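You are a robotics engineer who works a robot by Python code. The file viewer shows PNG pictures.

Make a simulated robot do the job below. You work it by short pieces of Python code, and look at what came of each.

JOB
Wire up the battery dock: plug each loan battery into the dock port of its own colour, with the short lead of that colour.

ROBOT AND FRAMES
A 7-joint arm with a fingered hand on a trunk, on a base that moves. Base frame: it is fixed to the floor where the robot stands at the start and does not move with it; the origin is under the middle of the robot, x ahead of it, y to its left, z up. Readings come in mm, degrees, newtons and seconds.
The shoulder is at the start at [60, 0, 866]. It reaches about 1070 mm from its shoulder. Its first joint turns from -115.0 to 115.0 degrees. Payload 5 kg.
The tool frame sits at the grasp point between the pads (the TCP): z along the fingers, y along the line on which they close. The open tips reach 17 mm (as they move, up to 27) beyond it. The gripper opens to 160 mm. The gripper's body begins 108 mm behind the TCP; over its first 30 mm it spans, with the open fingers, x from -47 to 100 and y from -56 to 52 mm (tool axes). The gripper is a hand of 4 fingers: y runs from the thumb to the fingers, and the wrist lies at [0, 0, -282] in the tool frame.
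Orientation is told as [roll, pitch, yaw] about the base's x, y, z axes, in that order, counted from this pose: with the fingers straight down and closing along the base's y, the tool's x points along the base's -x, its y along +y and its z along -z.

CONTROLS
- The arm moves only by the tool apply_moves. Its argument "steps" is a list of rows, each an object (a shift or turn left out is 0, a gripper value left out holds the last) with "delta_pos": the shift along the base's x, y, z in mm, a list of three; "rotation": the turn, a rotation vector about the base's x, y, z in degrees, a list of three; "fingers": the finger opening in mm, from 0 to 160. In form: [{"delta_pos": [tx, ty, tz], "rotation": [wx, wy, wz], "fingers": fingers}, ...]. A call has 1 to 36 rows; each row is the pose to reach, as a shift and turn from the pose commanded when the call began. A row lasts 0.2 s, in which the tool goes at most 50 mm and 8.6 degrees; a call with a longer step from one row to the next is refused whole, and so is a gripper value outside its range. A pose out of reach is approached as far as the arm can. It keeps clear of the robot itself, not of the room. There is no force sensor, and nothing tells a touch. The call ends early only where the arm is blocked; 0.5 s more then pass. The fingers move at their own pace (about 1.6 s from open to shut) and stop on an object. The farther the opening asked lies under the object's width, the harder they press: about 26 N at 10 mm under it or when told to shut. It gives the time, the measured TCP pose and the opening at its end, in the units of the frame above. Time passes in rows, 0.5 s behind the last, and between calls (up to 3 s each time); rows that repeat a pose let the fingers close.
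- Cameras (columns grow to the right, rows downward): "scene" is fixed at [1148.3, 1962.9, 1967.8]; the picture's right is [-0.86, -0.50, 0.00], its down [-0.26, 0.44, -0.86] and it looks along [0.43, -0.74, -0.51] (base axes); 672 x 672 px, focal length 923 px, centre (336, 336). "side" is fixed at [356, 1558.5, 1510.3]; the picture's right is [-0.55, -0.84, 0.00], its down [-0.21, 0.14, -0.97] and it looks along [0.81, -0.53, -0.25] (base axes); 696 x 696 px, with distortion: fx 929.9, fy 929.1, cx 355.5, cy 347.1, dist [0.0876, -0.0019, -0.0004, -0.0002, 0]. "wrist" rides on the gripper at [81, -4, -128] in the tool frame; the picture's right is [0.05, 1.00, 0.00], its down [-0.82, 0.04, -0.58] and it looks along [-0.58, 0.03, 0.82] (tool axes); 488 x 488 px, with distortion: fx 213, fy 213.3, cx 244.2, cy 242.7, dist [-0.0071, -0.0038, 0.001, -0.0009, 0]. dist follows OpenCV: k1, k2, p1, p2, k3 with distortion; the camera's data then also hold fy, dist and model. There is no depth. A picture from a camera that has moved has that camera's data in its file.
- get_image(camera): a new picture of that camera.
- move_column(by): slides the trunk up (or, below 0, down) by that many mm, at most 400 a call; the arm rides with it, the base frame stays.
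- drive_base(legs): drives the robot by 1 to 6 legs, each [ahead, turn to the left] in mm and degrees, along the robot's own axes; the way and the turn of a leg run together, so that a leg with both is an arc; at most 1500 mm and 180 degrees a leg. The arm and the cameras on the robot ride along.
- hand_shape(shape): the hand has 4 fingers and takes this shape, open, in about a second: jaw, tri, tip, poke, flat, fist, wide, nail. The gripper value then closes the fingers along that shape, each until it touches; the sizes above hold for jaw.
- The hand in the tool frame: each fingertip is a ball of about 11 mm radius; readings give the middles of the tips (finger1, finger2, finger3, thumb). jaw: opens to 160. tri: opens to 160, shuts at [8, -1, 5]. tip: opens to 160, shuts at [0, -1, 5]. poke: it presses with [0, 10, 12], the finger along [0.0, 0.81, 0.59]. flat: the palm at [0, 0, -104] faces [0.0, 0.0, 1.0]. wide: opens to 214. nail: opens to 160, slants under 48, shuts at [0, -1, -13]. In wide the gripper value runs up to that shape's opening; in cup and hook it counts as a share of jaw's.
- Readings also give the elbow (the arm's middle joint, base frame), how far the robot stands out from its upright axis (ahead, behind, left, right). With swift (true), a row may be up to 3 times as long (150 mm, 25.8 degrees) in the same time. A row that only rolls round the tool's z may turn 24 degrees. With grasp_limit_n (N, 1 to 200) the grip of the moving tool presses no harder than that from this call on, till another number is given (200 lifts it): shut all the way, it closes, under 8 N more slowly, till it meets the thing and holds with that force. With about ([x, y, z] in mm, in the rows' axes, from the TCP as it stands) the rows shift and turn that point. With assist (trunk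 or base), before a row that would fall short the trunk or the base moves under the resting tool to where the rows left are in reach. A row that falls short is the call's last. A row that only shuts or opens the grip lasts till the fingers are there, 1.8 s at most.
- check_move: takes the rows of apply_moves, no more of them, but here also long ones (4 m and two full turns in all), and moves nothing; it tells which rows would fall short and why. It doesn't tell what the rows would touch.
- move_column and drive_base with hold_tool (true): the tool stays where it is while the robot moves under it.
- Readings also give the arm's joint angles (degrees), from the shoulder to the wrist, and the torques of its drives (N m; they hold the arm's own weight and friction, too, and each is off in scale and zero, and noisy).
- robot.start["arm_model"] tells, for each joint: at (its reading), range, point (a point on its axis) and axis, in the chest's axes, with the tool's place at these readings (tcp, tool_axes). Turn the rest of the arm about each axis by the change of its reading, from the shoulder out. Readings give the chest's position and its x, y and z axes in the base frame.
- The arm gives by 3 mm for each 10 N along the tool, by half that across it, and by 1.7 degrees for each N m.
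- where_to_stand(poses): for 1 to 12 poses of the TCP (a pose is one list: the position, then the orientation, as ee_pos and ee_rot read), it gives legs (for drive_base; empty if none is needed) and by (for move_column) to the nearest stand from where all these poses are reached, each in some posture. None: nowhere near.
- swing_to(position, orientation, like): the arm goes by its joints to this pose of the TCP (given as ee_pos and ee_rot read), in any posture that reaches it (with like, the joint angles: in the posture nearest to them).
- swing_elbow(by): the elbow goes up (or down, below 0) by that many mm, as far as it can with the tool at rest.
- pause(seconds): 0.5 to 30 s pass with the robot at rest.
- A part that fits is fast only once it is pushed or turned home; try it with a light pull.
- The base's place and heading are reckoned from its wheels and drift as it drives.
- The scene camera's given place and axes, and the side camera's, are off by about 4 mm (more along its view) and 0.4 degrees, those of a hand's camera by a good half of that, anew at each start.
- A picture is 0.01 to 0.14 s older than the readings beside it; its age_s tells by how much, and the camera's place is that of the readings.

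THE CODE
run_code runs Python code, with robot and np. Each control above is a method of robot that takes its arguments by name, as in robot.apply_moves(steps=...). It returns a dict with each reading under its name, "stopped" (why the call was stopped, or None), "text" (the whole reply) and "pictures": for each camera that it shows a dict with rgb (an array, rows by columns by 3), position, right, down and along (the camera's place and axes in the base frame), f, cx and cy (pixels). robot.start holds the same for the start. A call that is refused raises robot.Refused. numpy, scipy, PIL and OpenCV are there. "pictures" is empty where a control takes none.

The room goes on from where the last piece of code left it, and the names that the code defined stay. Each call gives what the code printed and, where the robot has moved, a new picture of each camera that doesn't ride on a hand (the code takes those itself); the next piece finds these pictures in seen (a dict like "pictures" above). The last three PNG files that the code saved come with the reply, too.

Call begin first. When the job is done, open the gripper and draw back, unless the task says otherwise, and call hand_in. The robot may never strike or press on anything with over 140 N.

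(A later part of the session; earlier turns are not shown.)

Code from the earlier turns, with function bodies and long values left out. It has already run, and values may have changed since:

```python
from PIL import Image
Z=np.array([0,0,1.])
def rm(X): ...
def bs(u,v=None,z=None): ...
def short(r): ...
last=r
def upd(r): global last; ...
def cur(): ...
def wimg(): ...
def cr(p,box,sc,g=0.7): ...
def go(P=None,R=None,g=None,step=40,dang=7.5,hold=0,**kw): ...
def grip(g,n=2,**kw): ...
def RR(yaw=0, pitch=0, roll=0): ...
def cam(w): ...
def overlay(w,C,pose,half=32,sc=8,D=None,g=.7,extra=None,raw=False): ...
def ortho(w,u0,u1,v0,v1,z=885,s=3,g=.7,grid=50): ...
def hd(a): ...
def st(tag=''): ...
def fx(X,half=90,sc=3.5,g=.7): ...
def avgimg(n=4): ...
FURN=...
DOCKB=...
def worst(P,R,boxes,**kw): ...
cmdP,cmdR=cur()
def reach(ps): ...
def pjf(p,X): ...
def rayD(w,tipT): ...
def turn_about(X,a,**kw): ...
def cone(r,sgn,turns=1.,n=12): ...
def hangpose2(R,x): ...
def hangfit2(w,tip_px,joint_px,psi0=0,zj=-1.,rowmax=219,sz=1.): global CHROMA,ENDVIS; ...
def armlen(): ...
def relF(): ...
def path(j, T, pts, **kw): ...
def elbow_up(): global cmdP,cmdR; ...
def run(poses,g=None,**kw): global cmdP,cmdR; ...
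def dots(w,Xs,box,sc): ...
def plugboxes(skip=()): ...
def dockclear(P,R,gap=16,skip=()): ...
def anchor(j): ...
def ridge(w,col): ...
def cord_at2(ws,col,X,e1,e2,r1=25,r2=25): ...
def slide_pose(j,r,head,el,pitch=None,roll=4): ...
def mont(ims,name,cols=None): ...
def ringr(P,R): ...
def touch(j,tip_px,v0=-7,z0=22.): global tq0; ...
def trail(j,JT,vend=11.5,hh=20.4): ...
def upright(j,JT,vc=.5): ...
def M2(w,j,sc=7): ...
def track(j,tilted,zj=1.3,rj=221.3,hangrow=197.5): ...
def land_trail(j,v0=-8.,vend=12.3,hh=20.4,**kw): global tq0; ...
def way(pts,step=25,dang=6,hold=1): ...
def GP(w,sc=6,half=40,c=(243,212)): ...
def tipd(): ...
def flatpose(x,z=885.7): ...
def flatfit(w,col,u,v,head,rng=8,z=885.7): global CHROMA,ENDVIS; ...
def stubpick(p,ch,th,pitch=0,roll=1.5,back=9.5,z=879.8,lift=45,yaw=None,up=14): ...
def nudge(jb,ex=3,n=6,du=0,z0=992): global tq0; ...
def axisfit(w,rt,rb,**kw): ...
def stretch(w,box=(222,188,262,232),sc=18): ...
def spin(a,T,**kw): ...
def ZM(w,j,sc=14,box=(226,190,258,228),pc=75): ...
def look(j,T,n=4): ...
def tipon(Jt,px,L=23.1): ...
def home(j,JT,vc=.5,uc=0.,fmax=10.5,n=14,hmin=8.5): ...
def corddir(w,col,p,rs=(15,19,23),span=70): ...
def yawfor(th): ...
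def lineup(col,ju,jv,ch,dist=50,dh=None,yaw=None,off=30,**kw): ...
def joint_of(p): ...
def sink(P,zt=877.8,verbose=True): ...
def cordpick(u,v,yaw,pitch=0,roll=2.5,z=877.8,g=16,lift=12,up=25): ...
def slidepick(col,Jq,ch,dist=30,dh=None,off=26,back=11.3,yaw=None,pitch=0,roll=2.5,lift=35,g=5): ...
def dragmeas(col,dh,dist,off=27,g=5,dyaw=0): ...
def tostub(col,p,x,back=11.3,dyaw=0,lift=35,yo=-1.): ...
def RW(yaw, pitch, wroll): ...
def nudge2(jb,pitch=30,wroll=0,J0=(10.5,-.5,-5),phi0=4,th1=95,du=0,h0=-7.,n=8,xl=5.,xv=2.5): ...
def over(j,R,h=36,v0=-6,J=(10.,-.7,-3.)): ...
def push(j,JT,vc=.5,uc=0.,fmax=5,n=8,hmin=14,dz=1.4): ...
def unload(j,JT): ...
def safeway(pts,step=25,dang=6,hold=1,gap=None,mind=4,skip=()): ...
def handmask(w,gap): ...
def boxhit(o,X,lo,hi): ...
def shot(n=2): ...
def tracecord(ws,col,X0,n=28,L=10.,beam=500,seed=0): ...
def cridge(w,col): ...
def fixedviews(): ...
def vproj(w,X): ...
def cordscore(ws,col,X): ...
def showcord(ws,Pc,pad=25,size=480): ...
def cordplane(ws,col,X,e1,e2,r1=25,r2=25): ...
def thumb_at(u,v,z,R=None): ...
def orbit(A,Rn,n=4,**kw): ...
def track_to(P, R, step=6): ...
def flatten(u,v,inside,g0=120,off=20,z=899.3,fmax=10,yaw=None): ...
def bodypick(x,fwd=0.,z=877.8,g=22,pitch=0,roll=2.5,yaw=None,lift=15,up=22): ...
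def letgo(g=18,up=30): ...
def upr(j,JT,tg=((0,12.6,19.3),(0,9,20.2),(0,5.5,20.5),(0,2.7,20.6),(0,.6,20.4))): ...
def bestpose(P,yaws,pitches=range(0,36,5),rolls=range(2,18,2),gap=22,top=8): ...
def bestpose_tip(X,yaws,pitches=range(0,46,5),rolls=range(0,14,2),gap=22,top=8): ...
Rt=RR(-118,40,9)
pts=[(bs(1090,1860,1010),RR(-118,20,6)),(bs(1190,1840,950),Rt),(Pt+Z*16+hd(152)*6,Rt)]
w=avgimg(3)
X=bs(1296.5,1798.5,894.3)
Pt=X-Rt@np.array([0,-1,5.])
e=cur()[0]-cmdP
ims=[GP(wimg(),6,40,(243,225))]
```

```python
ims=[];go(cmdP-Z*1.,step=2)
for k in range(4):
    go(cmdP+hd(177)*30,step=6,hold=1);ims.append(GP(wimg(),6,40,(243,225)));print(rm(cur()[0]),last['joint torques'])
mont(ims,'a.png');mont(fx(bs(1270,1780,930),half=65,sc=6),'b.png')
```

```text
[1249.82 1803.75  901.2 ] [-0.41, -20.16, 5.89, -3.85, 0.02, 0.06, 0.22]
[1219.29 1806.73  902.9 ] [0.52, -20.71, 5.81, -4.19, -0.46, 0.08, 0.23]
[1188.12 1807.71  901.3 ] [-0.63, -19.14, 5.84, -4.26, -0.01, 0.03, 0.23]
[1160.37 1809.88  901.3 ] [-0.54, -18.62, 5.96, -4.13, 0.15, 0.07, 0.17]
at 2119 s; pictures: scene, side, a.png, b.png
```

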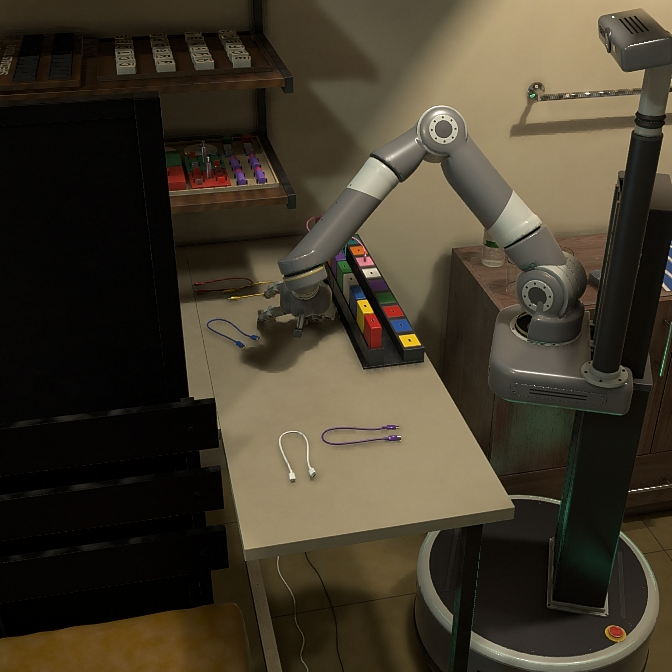

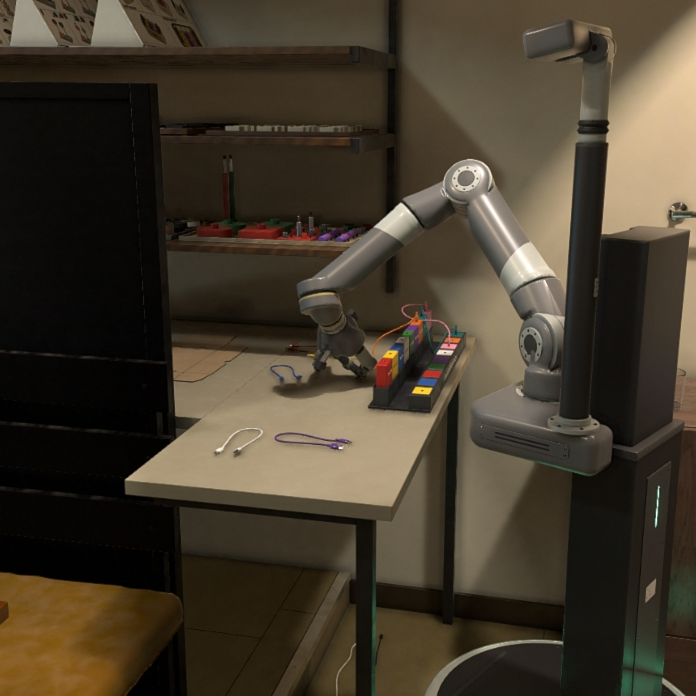

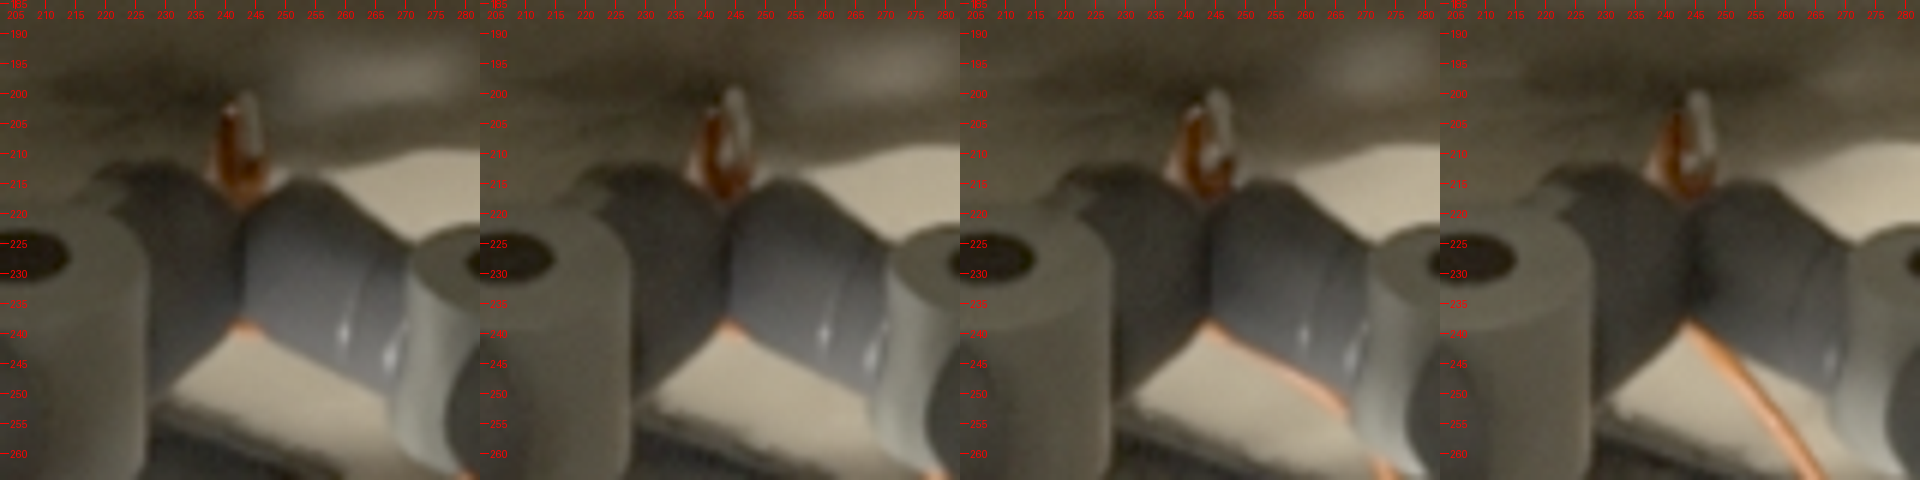

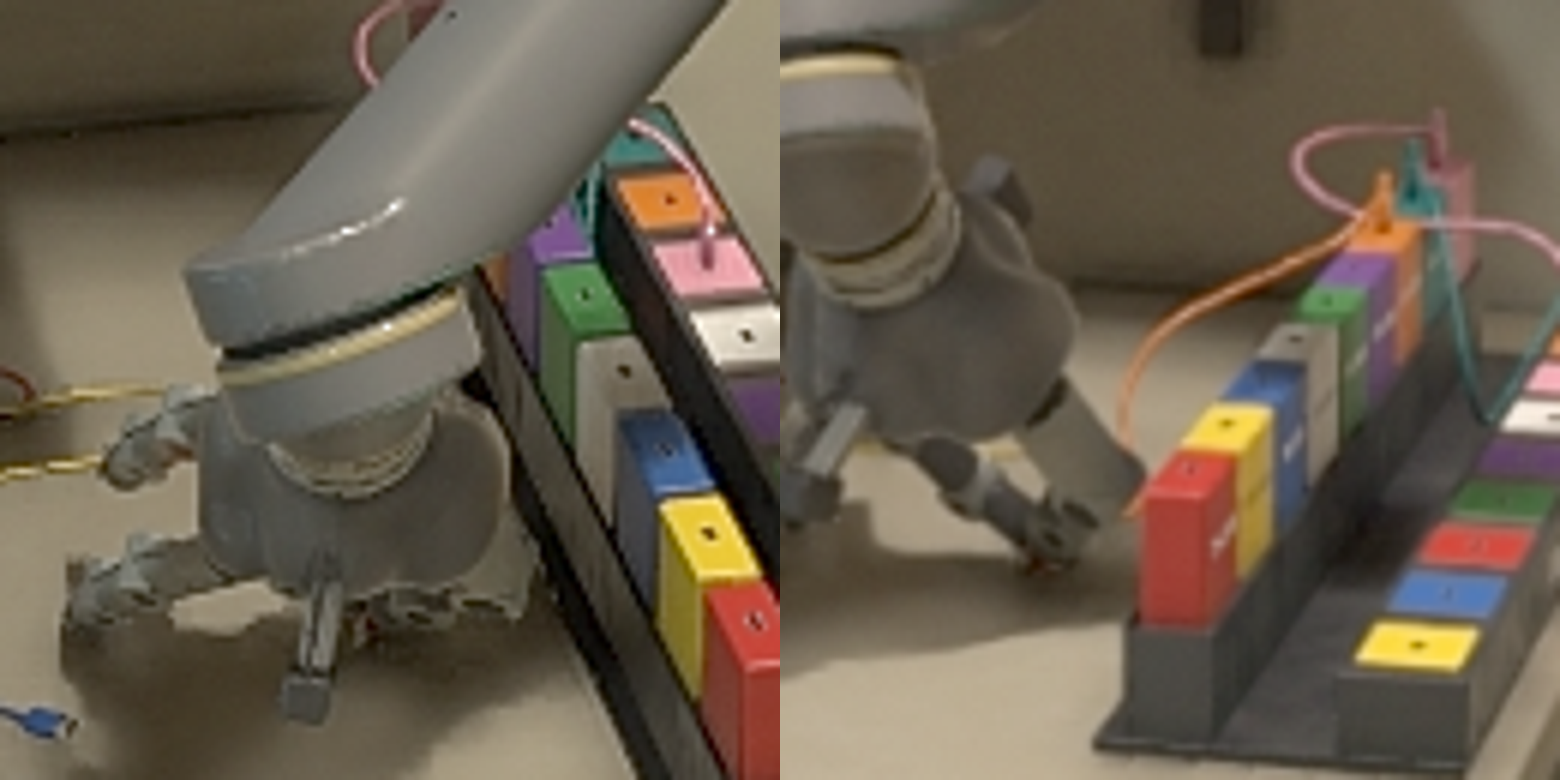

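```python
go(cmdP+hd(190)*16,step=4,hold=3);ims=[GP(wimg(),6,40,(243,225))];print(rm(cur()[0]),last['joint torques'])
grip(14,4,grasp_limit_n=200);ims.append(GP(wimg(),6,40,(243,225)))
go(cmdP+hd(62)*17,step=3,hold=1);ims.append(GP(wimg(),6,40,(243,225)))
go(cmdP-hd(62)*6+Z*25,step=6,hold=1);ims.append(GP(wimg(),6,40,(243,225)));mont(ims,'a.png')
way([(bs(1130,1820,960),RR(-112,15,3))],step=12,hold=1);upd(robot.hand_shape(shape='nail'));grip(30,8,grasp_limit_n=200)
safeway([(bs(1165,1812,925),RR(-112,12,3))],step=12,hold=2);w=avgimg(3);Image.fromarray(ortho(w,1120,1260,1750,1860,z=885,s=9,grid=10)).save('o.png')
```

```text
[1143.06 1807.26  901.7 ] [-0.69, -18.46, 6.42, -3.7, 0.29, -0.09, 0.15]
min dock ('bats', 16.9, [0, -64, -48]) [1165. 1812.  925.] furn ('shelf1', 54.9, [0, 0, -235]) [1165. 1812.  925.]
at 2135 s; pictures: scene, side, a.png, o.png
```

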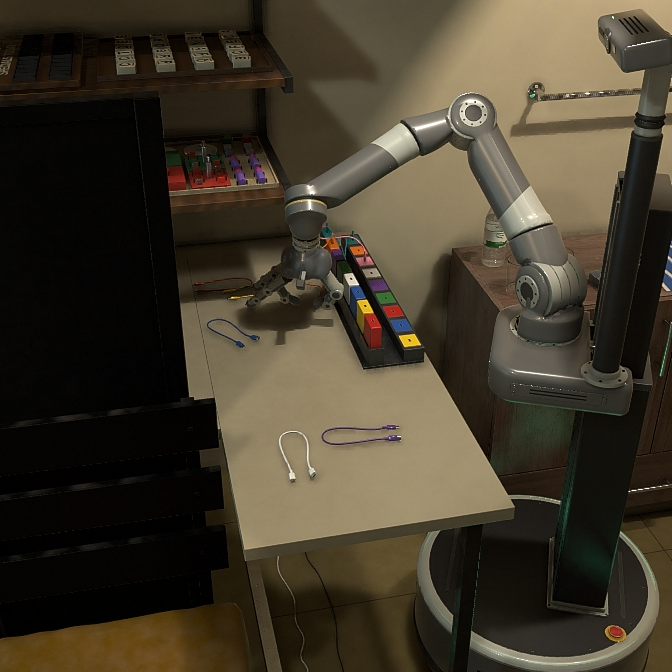

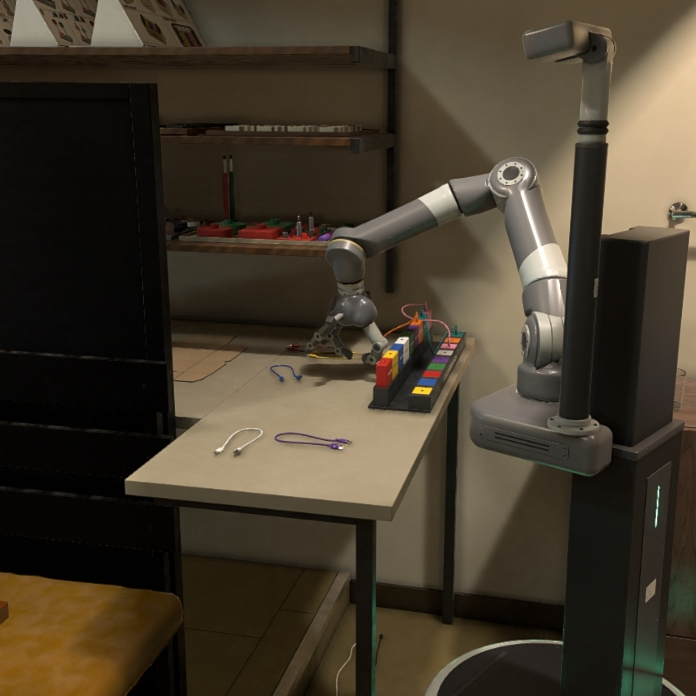

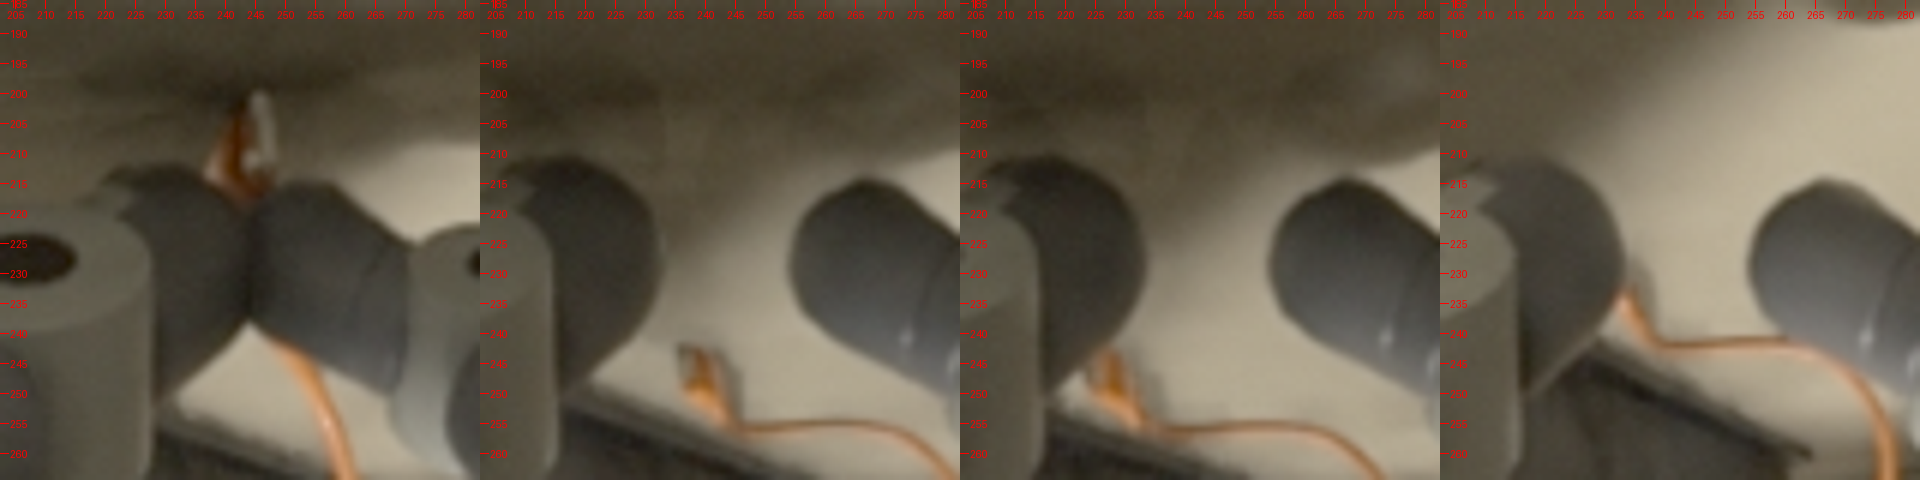

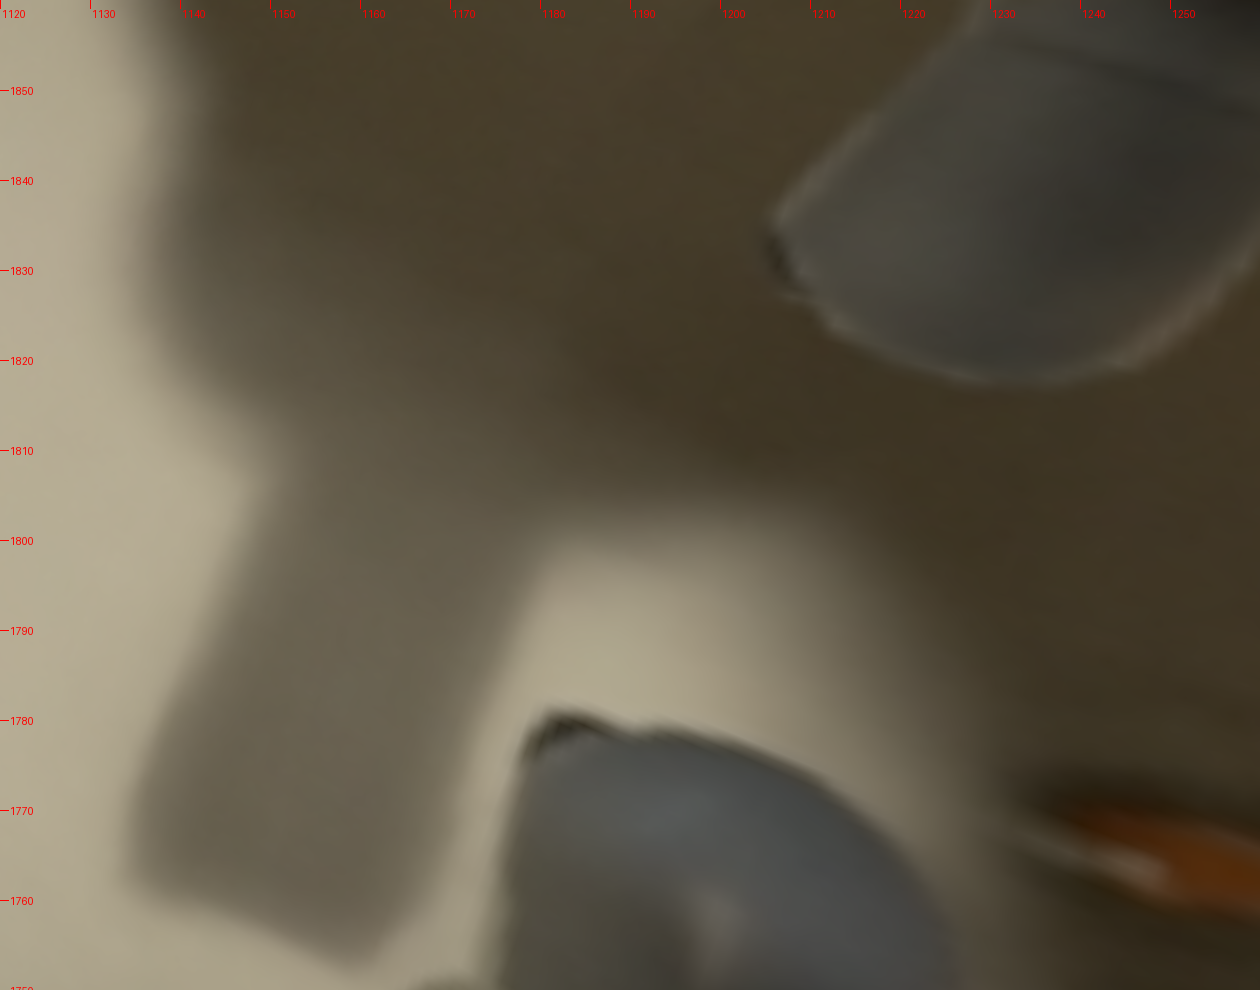

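```python
go(bs(1120,1835,960),RR(-125,15,3),hold=0);upd(robot.hand_shape(shape='tip'));grip(24,8,grasp_limit_n=200)
for ys in ((-126,),(-134,),(-142,),(-150,)):
    for o in bestpose_tip(bs(1250,1764,894.5),ys,top=2,gap=20):print(o)
Rt=RR(-136,40,8);X=bs(1250,1764,894.5);Pt=X-Rt@np.array([0,-1,5.])
way([(bs(1170,1830,935),Rt),(Pt+Z*16+hd(134)*8,Rt)],step=15,hold=2);w=avgimg(3)
mont([cr(w,(164,130,324,290),5),ortho(w,1215,1305,1725,1815,z=887.6,s=9,grid=10)],'a.png')
```

```text
(-7.3, -126, 35, 2, -7.3, 40.0, -6.1)
(-7.5, -126, 40, 4, -7.5, 61.4, -5.6)
(-1.5, -134, 35, 4, -1.5, 34.5, -2.6)
(-1.6, -134, 30, 2, -1.6, 13.6, -3.4)
(4.2, -142, 35, 6, 4.2, 28.6, 0.8)
(3.9, -142, 40, 8, 3.9, 48.8, 0.9)
(9.3, -150, 35, 8, 9.3, 22.4, 4.3)
(9.0, -150, 40, 10, 9.0, 41.7, 4.1)
at 2144 s; pictures: scene, side, a.png
```

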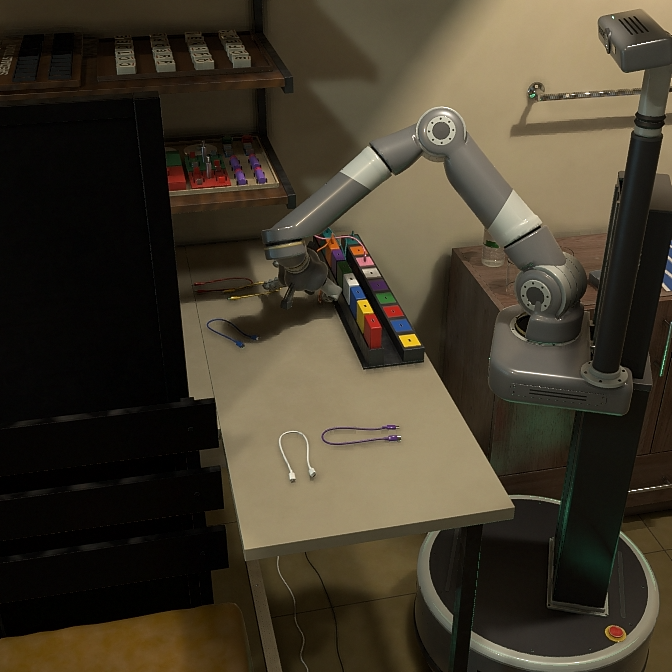

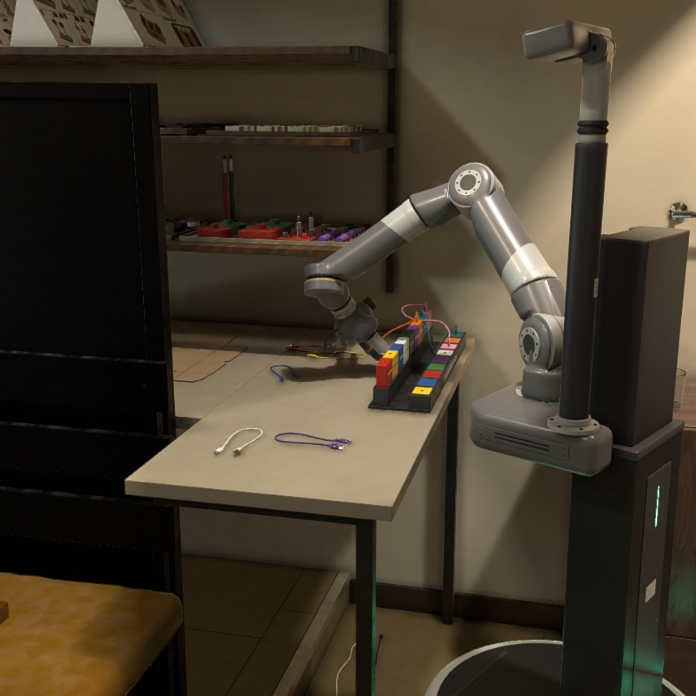

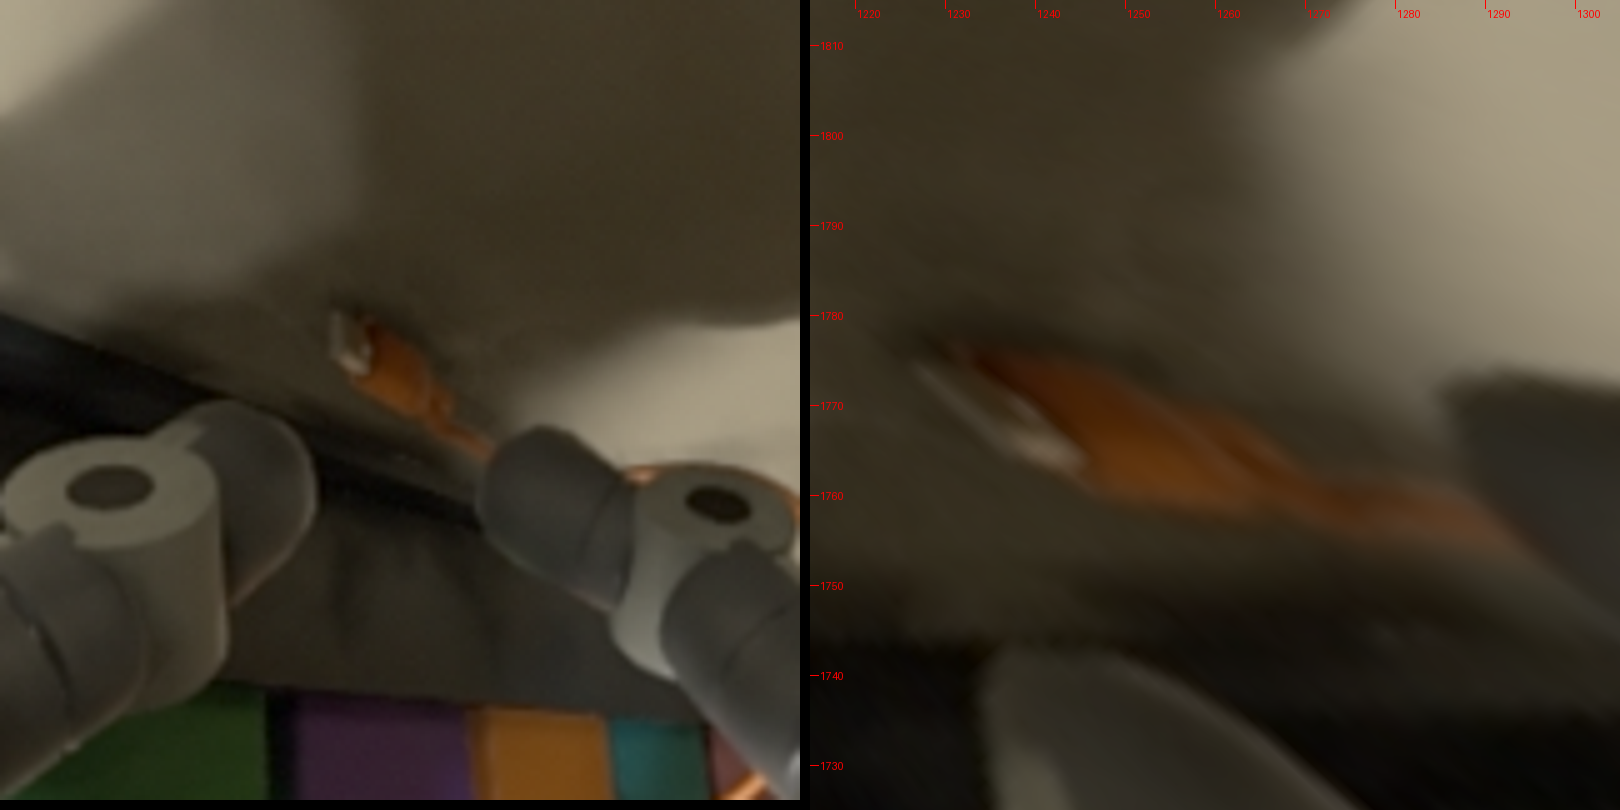

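```python
Rt=RR(-143,40,8);X=bs(1246.5,1767,895.0);Pt=X-Rt@np.array([0,-1,5.]);grip(18,2)
go(Pt+Z*12+hd(127)*3,Rt,step=5,hold=1);go(Pt+Z*4,step=4,hold=1);e=cur()[0]-cmdP;go(Pt-e*.6,step=3,hold=1);st();G_=lambda:GP(wimg(),4,40,(243,225));ims=[G_()]
grip(1,5,grasp_limit_n=6);st();ims.append(G_())
go(cmdP+bs(-27,15,0),RR(-132,40,8),step=4,hold=2);st();ims.append(G_())
grip(8,3,grasp_limit_n=200);grip(14,3);ims.append(G_())
go(cmdP+hd(48)*17,step=3,hold=1);ims.append(G_())
go(cmdP-hd(48)*6+Z*20,step=6,hold=1);ims.append(G_());mont(ims,'a.png')
```

```text
err [-0.68  0.85  1.56] rot [ 0.21  0.03 -0.23] gap 18.3 tips [[-0.4, 19.4, 6.3], [0.1, -21.2, 4.2]] idle -14.3 -14.3 tq [0.2, -21.96, 5.16, -4.6, -0.52, -0.23, 0.32]
 err [-1.82  1.09  0.16] rot [-0.13  0.02 -0.15] gap 2.7 tips [[0.1, 7.7, 6.1], [-0.4, -14.3, 2.1]] idle 0.1 0.0 tq [0.96, -22.94, 5.15, -4.98, -1.09, -0.21, 0.26]
 err [-0.49  1.22  0.16] rot [ 0.12 -0.15  0.36] gap 2.1 tips [[0.1, 7.7, 6.1], [-0.9, -12.5, 3.1]] idle 0.6 0.0 tq [0.66, -22.53, 6.1, -4.89, -0.39, 0.26, 0.18]
at 2158 s; pictures: scene, side, a.png
```

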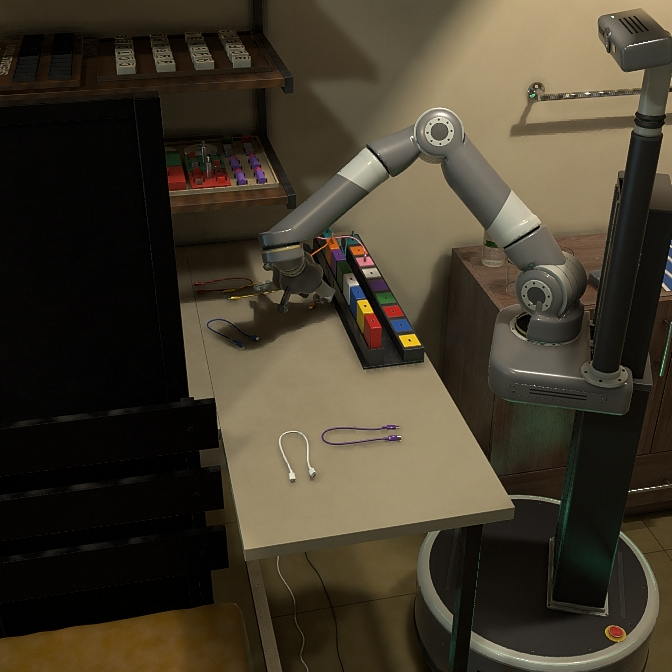

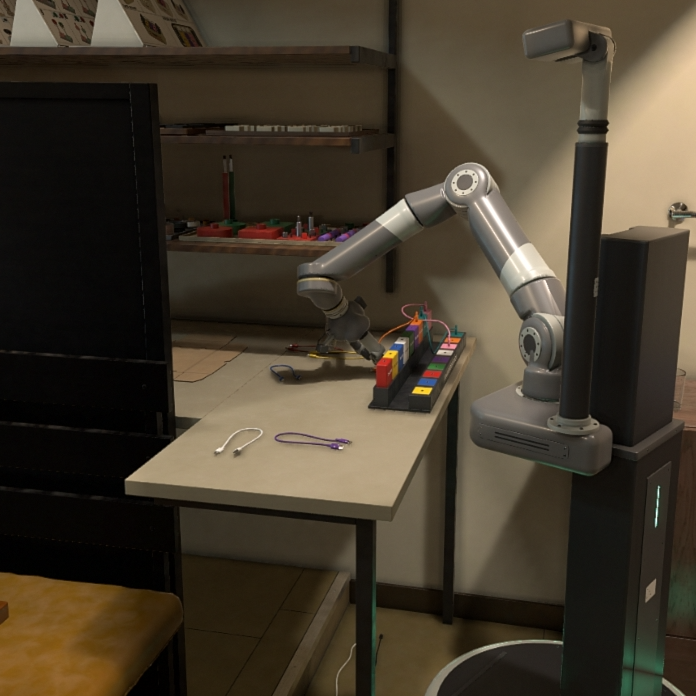

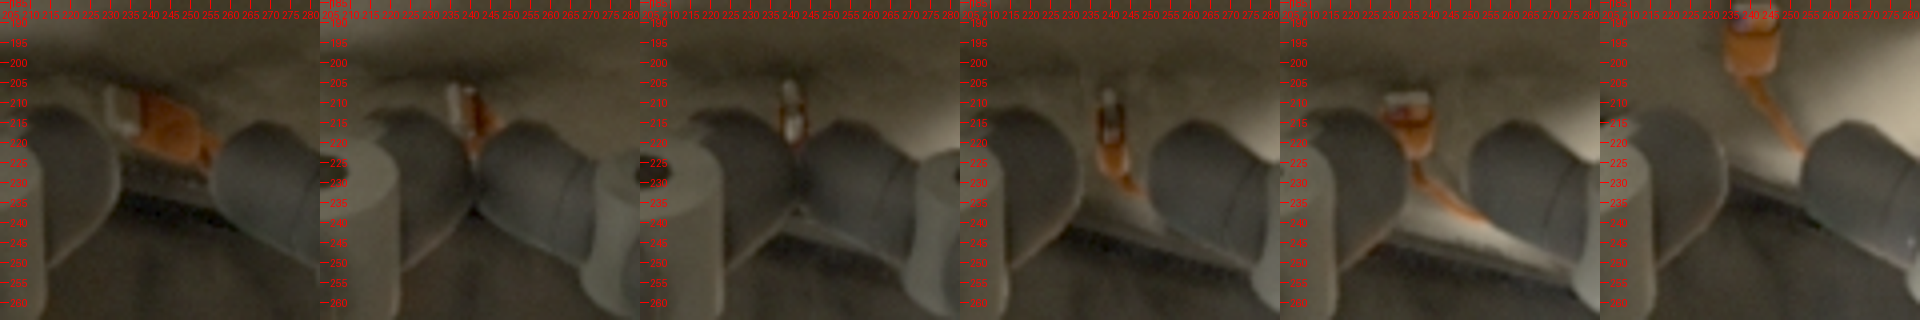

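```python
way([(bs(1150,1830,960),RR(-130,22,4))],step=15,hold=0);upd(robot.hand_shape(shape='nail'));grip(24,8,grasp_limit_n=200)
Rn=RR(-128,20,4);safeway([(bs(1228,1790,912),Rn)],step=12,hold=2);w=avgimg(4)
p,x=flatfit(w,'orange',1229,1790,138,rng=10)
mont([overlay(w,cam(w),p,half=35,sc=10),ortho(w,1205,1275,1750,1820,z=885,s=10,grid=10)],'a.png')
```

```text
min dock ('bats', 9.9, [0, -63, -47]) [1228. 1790.  912.] furn ('shelf1', 15.7, [0, 0, -235]) [1228. 1790.  912.]
coarse 0.93 [1236.95 1785.34  885.7 ] 148.0
flat [1235.42 1786.28  142.19] 44.6
at 2168 s; pictures: scene, side, a.png
```

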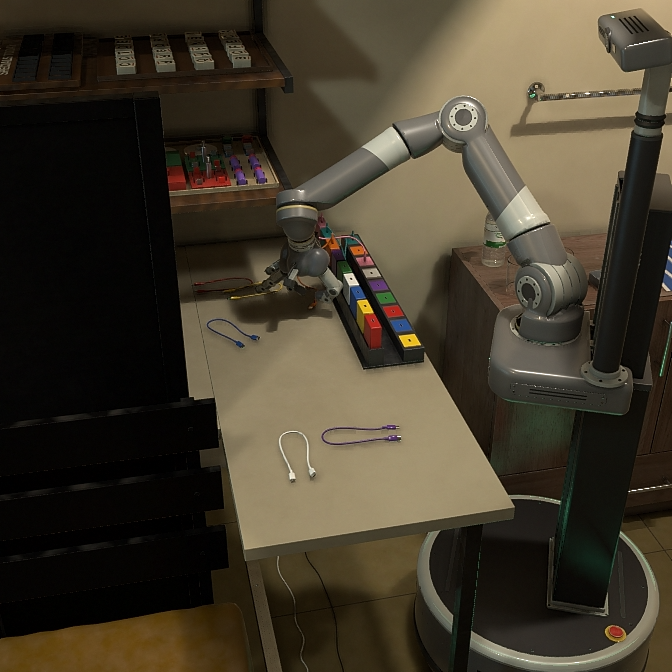

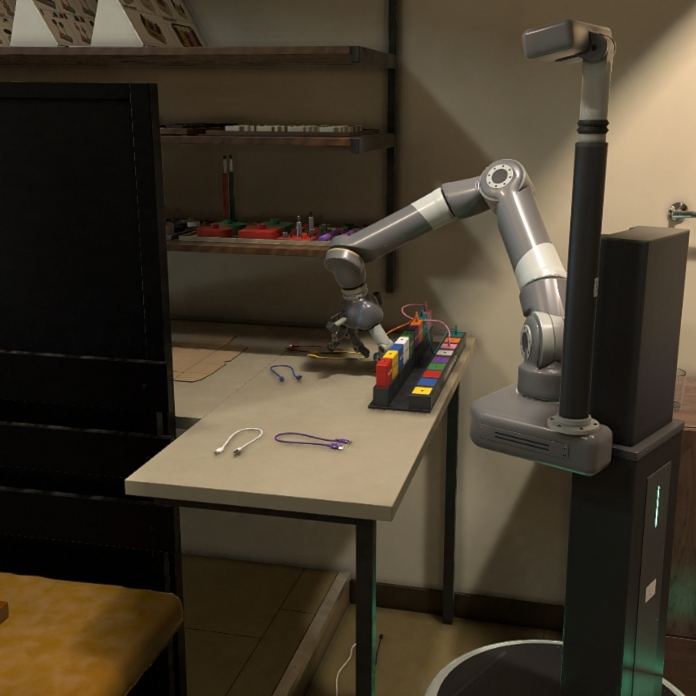

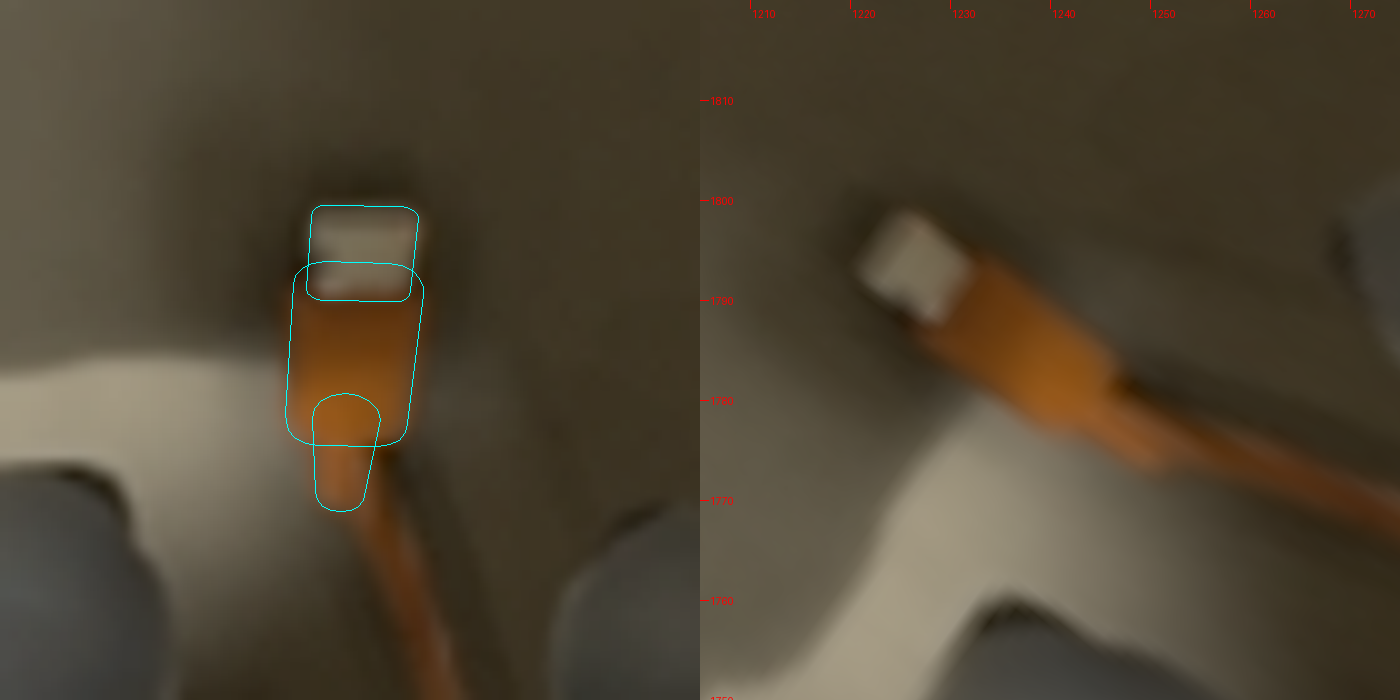

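```python
J=p[0]-15.4*p[1][:,0];Q=J-hd(155)*11.3;Q[2]=878.5;print(rm(J),rm(Q))
B_={k:v for k,v in {**DOCKB,**plugboxes()}.items() if not k.startswith('desk')}
for y_ in (-116,-122,-128,-134):
    for pi in (20,24,28):
        R=RR(y_,pi,4.5);P=Q-R@np.array([0,0,-3.6])*[1,1,0]
        print(y_,pi,worst(P,R,B_,gap=12,shape='nail'),worst(P,R,FURN,gap=12),worst(P+Z*15,R,FURN,gap=12)[1],'idle',round((P+R@np.array([30,122,-7.]))[2]-11-882.5,1))
```

```text
[1241.5  1781.56  885.7 ] [1251.75 1776.79  878.5 ]
-116 20 ('holder', -16.4, [0, -61, -47]) ('shelf1', 12.2, [0, 0, -262]) 8.0 idle -9.7
-116 24 ('holder', -15.3, [0, -61, -47]) ('shelf1', 26.1, [0, 0, -262]) 20.1 idle -12.1
-116 28 ('holder', -14.3, [0, -61, -47]) ('shelf1', 40.9, [0, 0, -235]) 33.5 idle -14.5
-122 20 ('holder', -11.9, [0, -61, -47]) ('shelf1', 7.3, [0, 0, -262]) 3.3 idle -9.7
-122 24 ('holder', -10.6, [0, -61, -47]) ('shelf1', 21.4, [0, 0, -262]) 15.6 idle -12.1
-122 28 ('holder', -9.3, [0, -61, -47]) ('shelf1', 36.8, [0, 0, -262]) 29.3 idle -14.5
-128 20 ('holder', -6.9, [0, -61, -47]) ('shelf1', 2.6, [0, 0, -262]) -1.1 idle -9.7
-128 24 ('holder', -5.4, [0, -61, -47]) ('shelf1', 16.9, [0, 0, -262]) 11.4 idle -12.1
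-128 28 ('holder', -3.9, [0, -61, -47]) ('shelf1', 31.6, [0, 0, -262]) 24.9 idle -14.5
-134 20 ('holder', -1.5, [0, -61, -47]) ('shelf1', -1.9, [0, 0, -262]) -5.3 idle -9.7
-134 24 ('holder', 0.3, [0, -61, -47]) ('shelf1', 11.6, [0, 0, -262]) 7.0 idle -12.1
-134 28 ('holder', 1.9, [0, -61, -47]) ('shelf1', 25.3, [0, 0, -262]) 19.7 idle -14.5
at 2168 s; pictures: none, as the robot has not moved
```

```python
Rn=RR(-130,17,4.5);Q=bs(x[0],x[1],0)+hd(x[2])*2+hd(50)*1;Q[2]=885.7;P=Q-Rn@np.array([0,0,-6.5]);print(rm(P),worst(P,Rn,B_,gap=18,shape='nail'),worst(P,Rn,FURN,gap=18),worst(P+Z*12,Rn,FURN,gap=18))
grip(19,2);go(P+Z*12+hd(140)*3,Rn,step=5,hold=1);ims=[GP(wimg(),5,40,(243,220))]
sink(P,879.0);st();ims.append(GP(wimg(),5,40,(243,220)))
grip(0,4,grasp_limit_n=5);st();ims.append(GP(wimg(),5,40,(243,220)))
go(cmdP+Z*10+hd(150)*20,step=5,hold=1);st();ims.append(GP(wimg(),5,40,(243,220)));mont(ims,'a.png')
```

```text
[1236.26 1787.45  879.5 ] ('holder', 4.1, [0, -62, -47]) ('shelf1', 6.4, [0, 0, -262]) ('shelf1', 3.2, [0, 0, -235])
Traceback (most recent call last):
  File "code309", line 2, in <module>
    grip(19,2);go(P+Z*12+hd(140)*3,Rn,step=5,hold=1);ims=[GP(wimg(),5,40,(243,220))]
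               ~~^^^^^^^^^^^^^^^^^^^^^^^^^^^^^^^^^^^
  File "code6", line 34, in go
    return run(ps+[ps[-1]]*hold,g,**kw)
  File "code145", line 10, in run
    if d<8: raise RuntimeError(f'too close to {k} {d} {s_} at {rm(P)}')
            ^^^^^^^^^^^^^^^^^^^^^^^^^^^^^^^^^^^^^^^^^^^^^^^^^^^^^^^^^^^
RuntimeError: too close to shelf1 6.9 [0, 0, -235] at [1232.77 1789.5   895.6 ]
at 2169 s; pictures: scene, side
```

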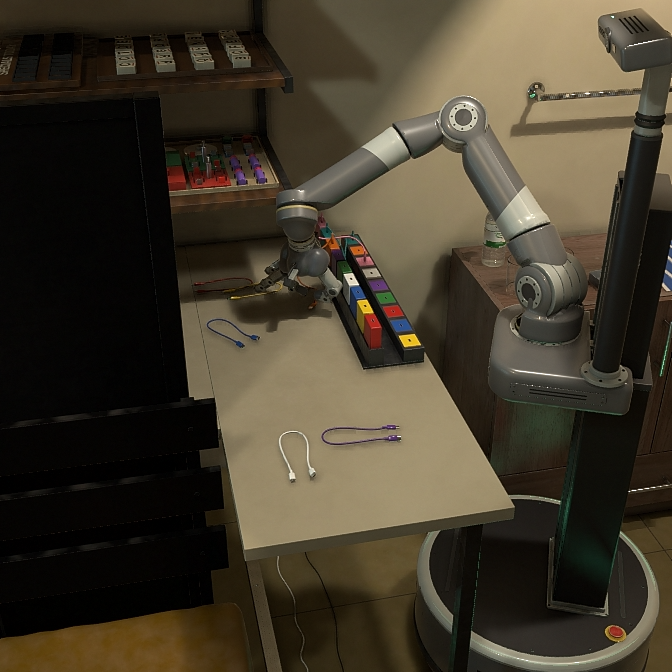

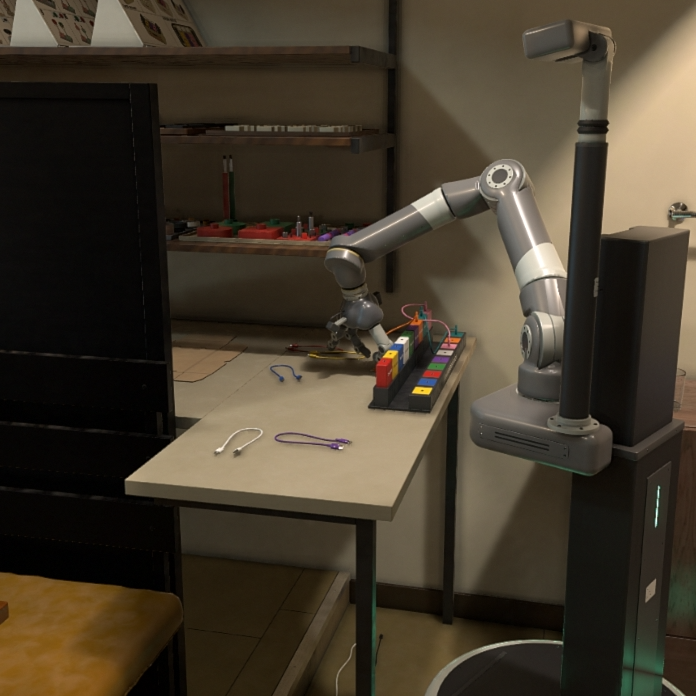

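```python
Rn=RR(-130,20,5);P=Q-Rn@np.array([0,0,-6.5]);print(rm(P),worst(P,Rn,B_,gap=18,shape='nail'),worst(P,Rn,FURN,gap=18),worst(P+Z*12,Rn,FURN,gap=18))
go(P+Z*12+hd(140)*3,Rn,step=5,hold=1);ims=[GP(wimg(),5,40,(243,220))]
sink(P,879.3);st();ims.append(GP(wimg(),5,40,(243,220)))
grip(0,4,grasp_limit_n=5);st();ims.append(GP(wimg(),5,40,(243,220)))
go(cmdP+Z*12+hd(150)*20,step=5,hold=1);st();ims.append(GP(wimg(),5,40,(243,220)));mont(ims,'a.png')
```

```text
[1236.54 1787.28  879.62] ('holder', 4.8, [0, -62, -47]) ('shelf1', 18.1, [0, 0, -262]) ('shelf1', 13.8, [0, 0, -235])
sunk [1236.77 1787.35  881.8 ] cmd [1237.22 1787.32  879.3 ] tq -19.99
 err [-0.45  0.03  2.5 ] rot [ 0.26  0.23 -0.36] gap 18.9 tips [[-0.7, 19.9, -11.8], [0.1, -22.2, -14.0]] idle -14.5 -15.5 tq [1.2, -19.99, 6.06, -5.23, -1.11, -0.42, 0.2]
 err [0.45 2.47 2.4 ] rot [-0.53  0.31 -0.07] gap 4.5 tips [[0.0, 11.0, -12.2], [-0.2, -16.5, -14.9]] idle -8.4 -2.1 tq [0.96, -20.13, 6.53, -3.58, -0.08, 0.31, 0.01]
 err [ 0.59  1.89 -0.7 ] rot [0.23 0.09 0.1 ] gap 4.1 tips [[0.0, 11.0, -12.2], [0.3, -15.7, -14.7]] idle -2.9 -4.4 tq [0.61, -22.32, 7.22, -5.86, -1.05, 0.18, 0.15]
at 2176 s; pictures: scene, side, a.png
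```

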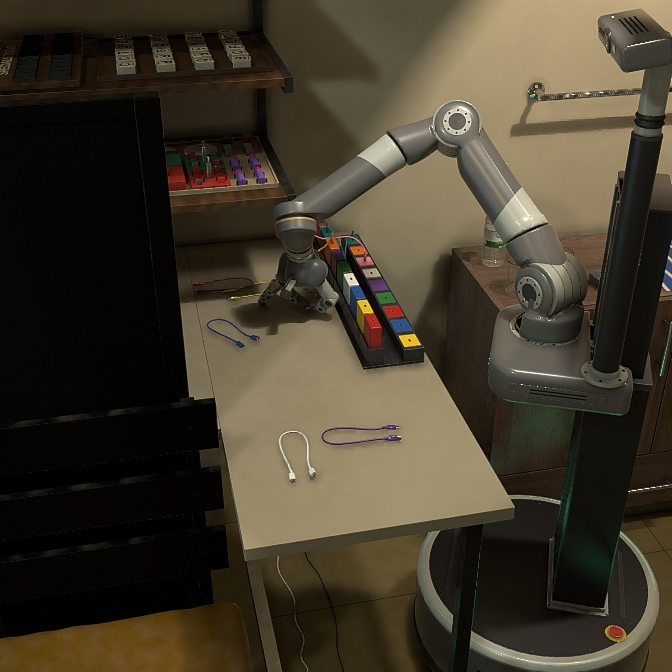

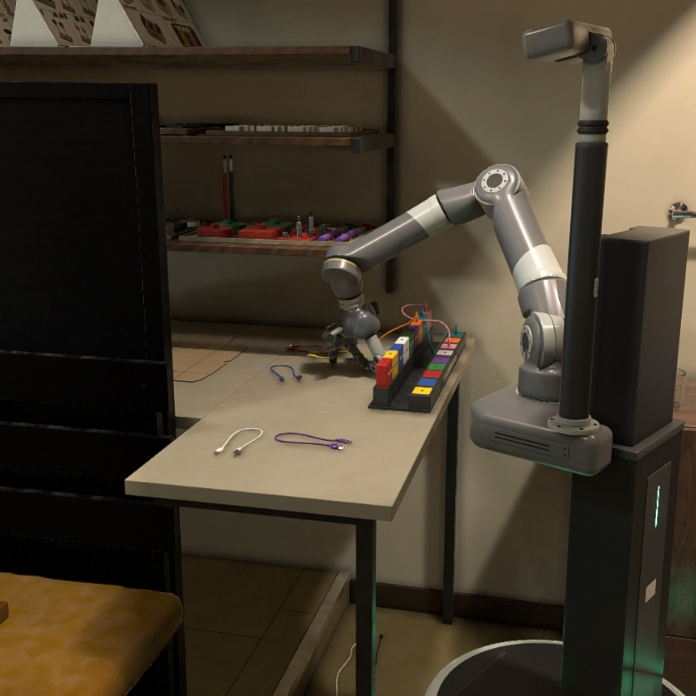

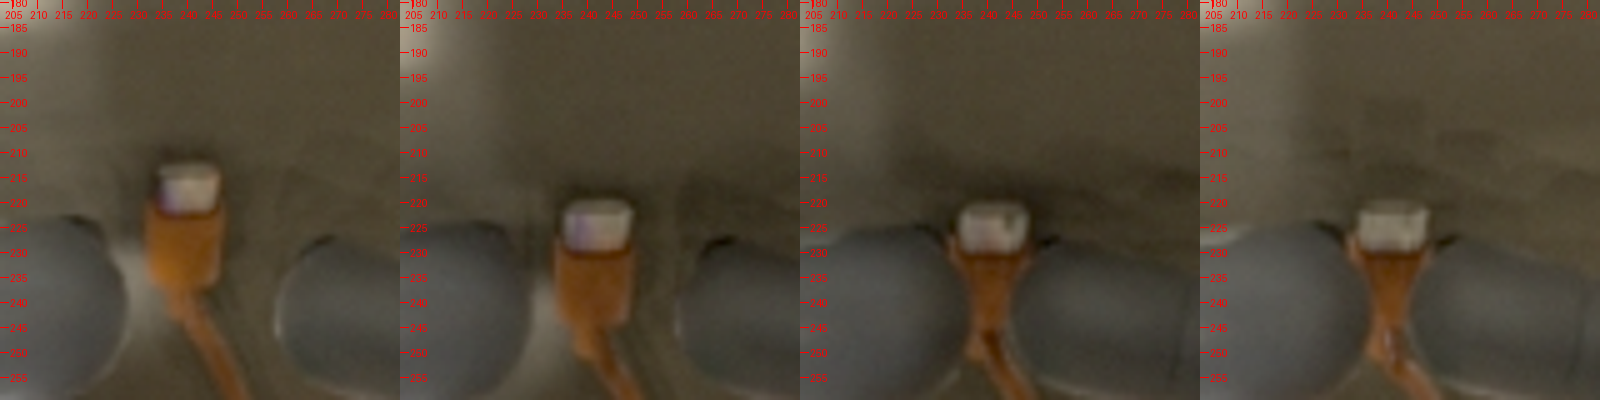

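```python
An=anchor(15);print(rm(An))
def atspan(s,hdg,R,zj=890):
    d=np.sqrt(s*s-(An[2]-zj)**2);J=An+hd(hdg)*d;J[2]=zj;return J-R@np.array([-9.,-1,-6.5])
Rn=RR(-118,8,4);ims=[]
for s_ in (245,258,265):
    safeway([(atspan(s_,153,Rn,894),Rn)],step=6,hold=2);print(s_,rm(cur()[0]),last['joint torques'],tipd());ims+=fx(bs(1270,1770,940),half=50,sc=6)
mont(ims[0::2]+ims[1::2],'b.png',3)
```

```text
[1368.52 1708.8   996.09]
min dock ('holder', 17.2, [0, -61, -47]) [1214.27 1799.08  890.81] furn ('shelf1', 31.2, [0, 0, -235]) [1214.27 1799.08  890.81]
245 [1163.13 1815.64  887.9 ] [0.47, -21.3, 8.1, -5.11, -0.79, -0.16, 0.17] 26.7
min dock ('holder', 22.9, [0, -61, -47]) [1159.45 1817.11  886.4 ] furn ('shelf1', 49.2, [0, 0, -235]) [1159.45 1817.11  886.4 ]
258 [1151.49 1822.36  887.3 ] [1.07, -20.92, 8.79, -4.96, -0.62, -0.19, 0.08] 26.7
min dock ('holder', 28.8, [0, -61, -47]) [1147.62 1823.14  886.4 ] furn ('shelf1', 60.8, [0, 0, -235]) [1147.62 1823.14  886.4 ]
265 [1144.91 1824.24  886.6 ] [0.71, -20.78, 8.43, -5.31, -0.6, -0.06, 0.12] 26.7
at 2180 s; pictures: scene, side, b.png
```

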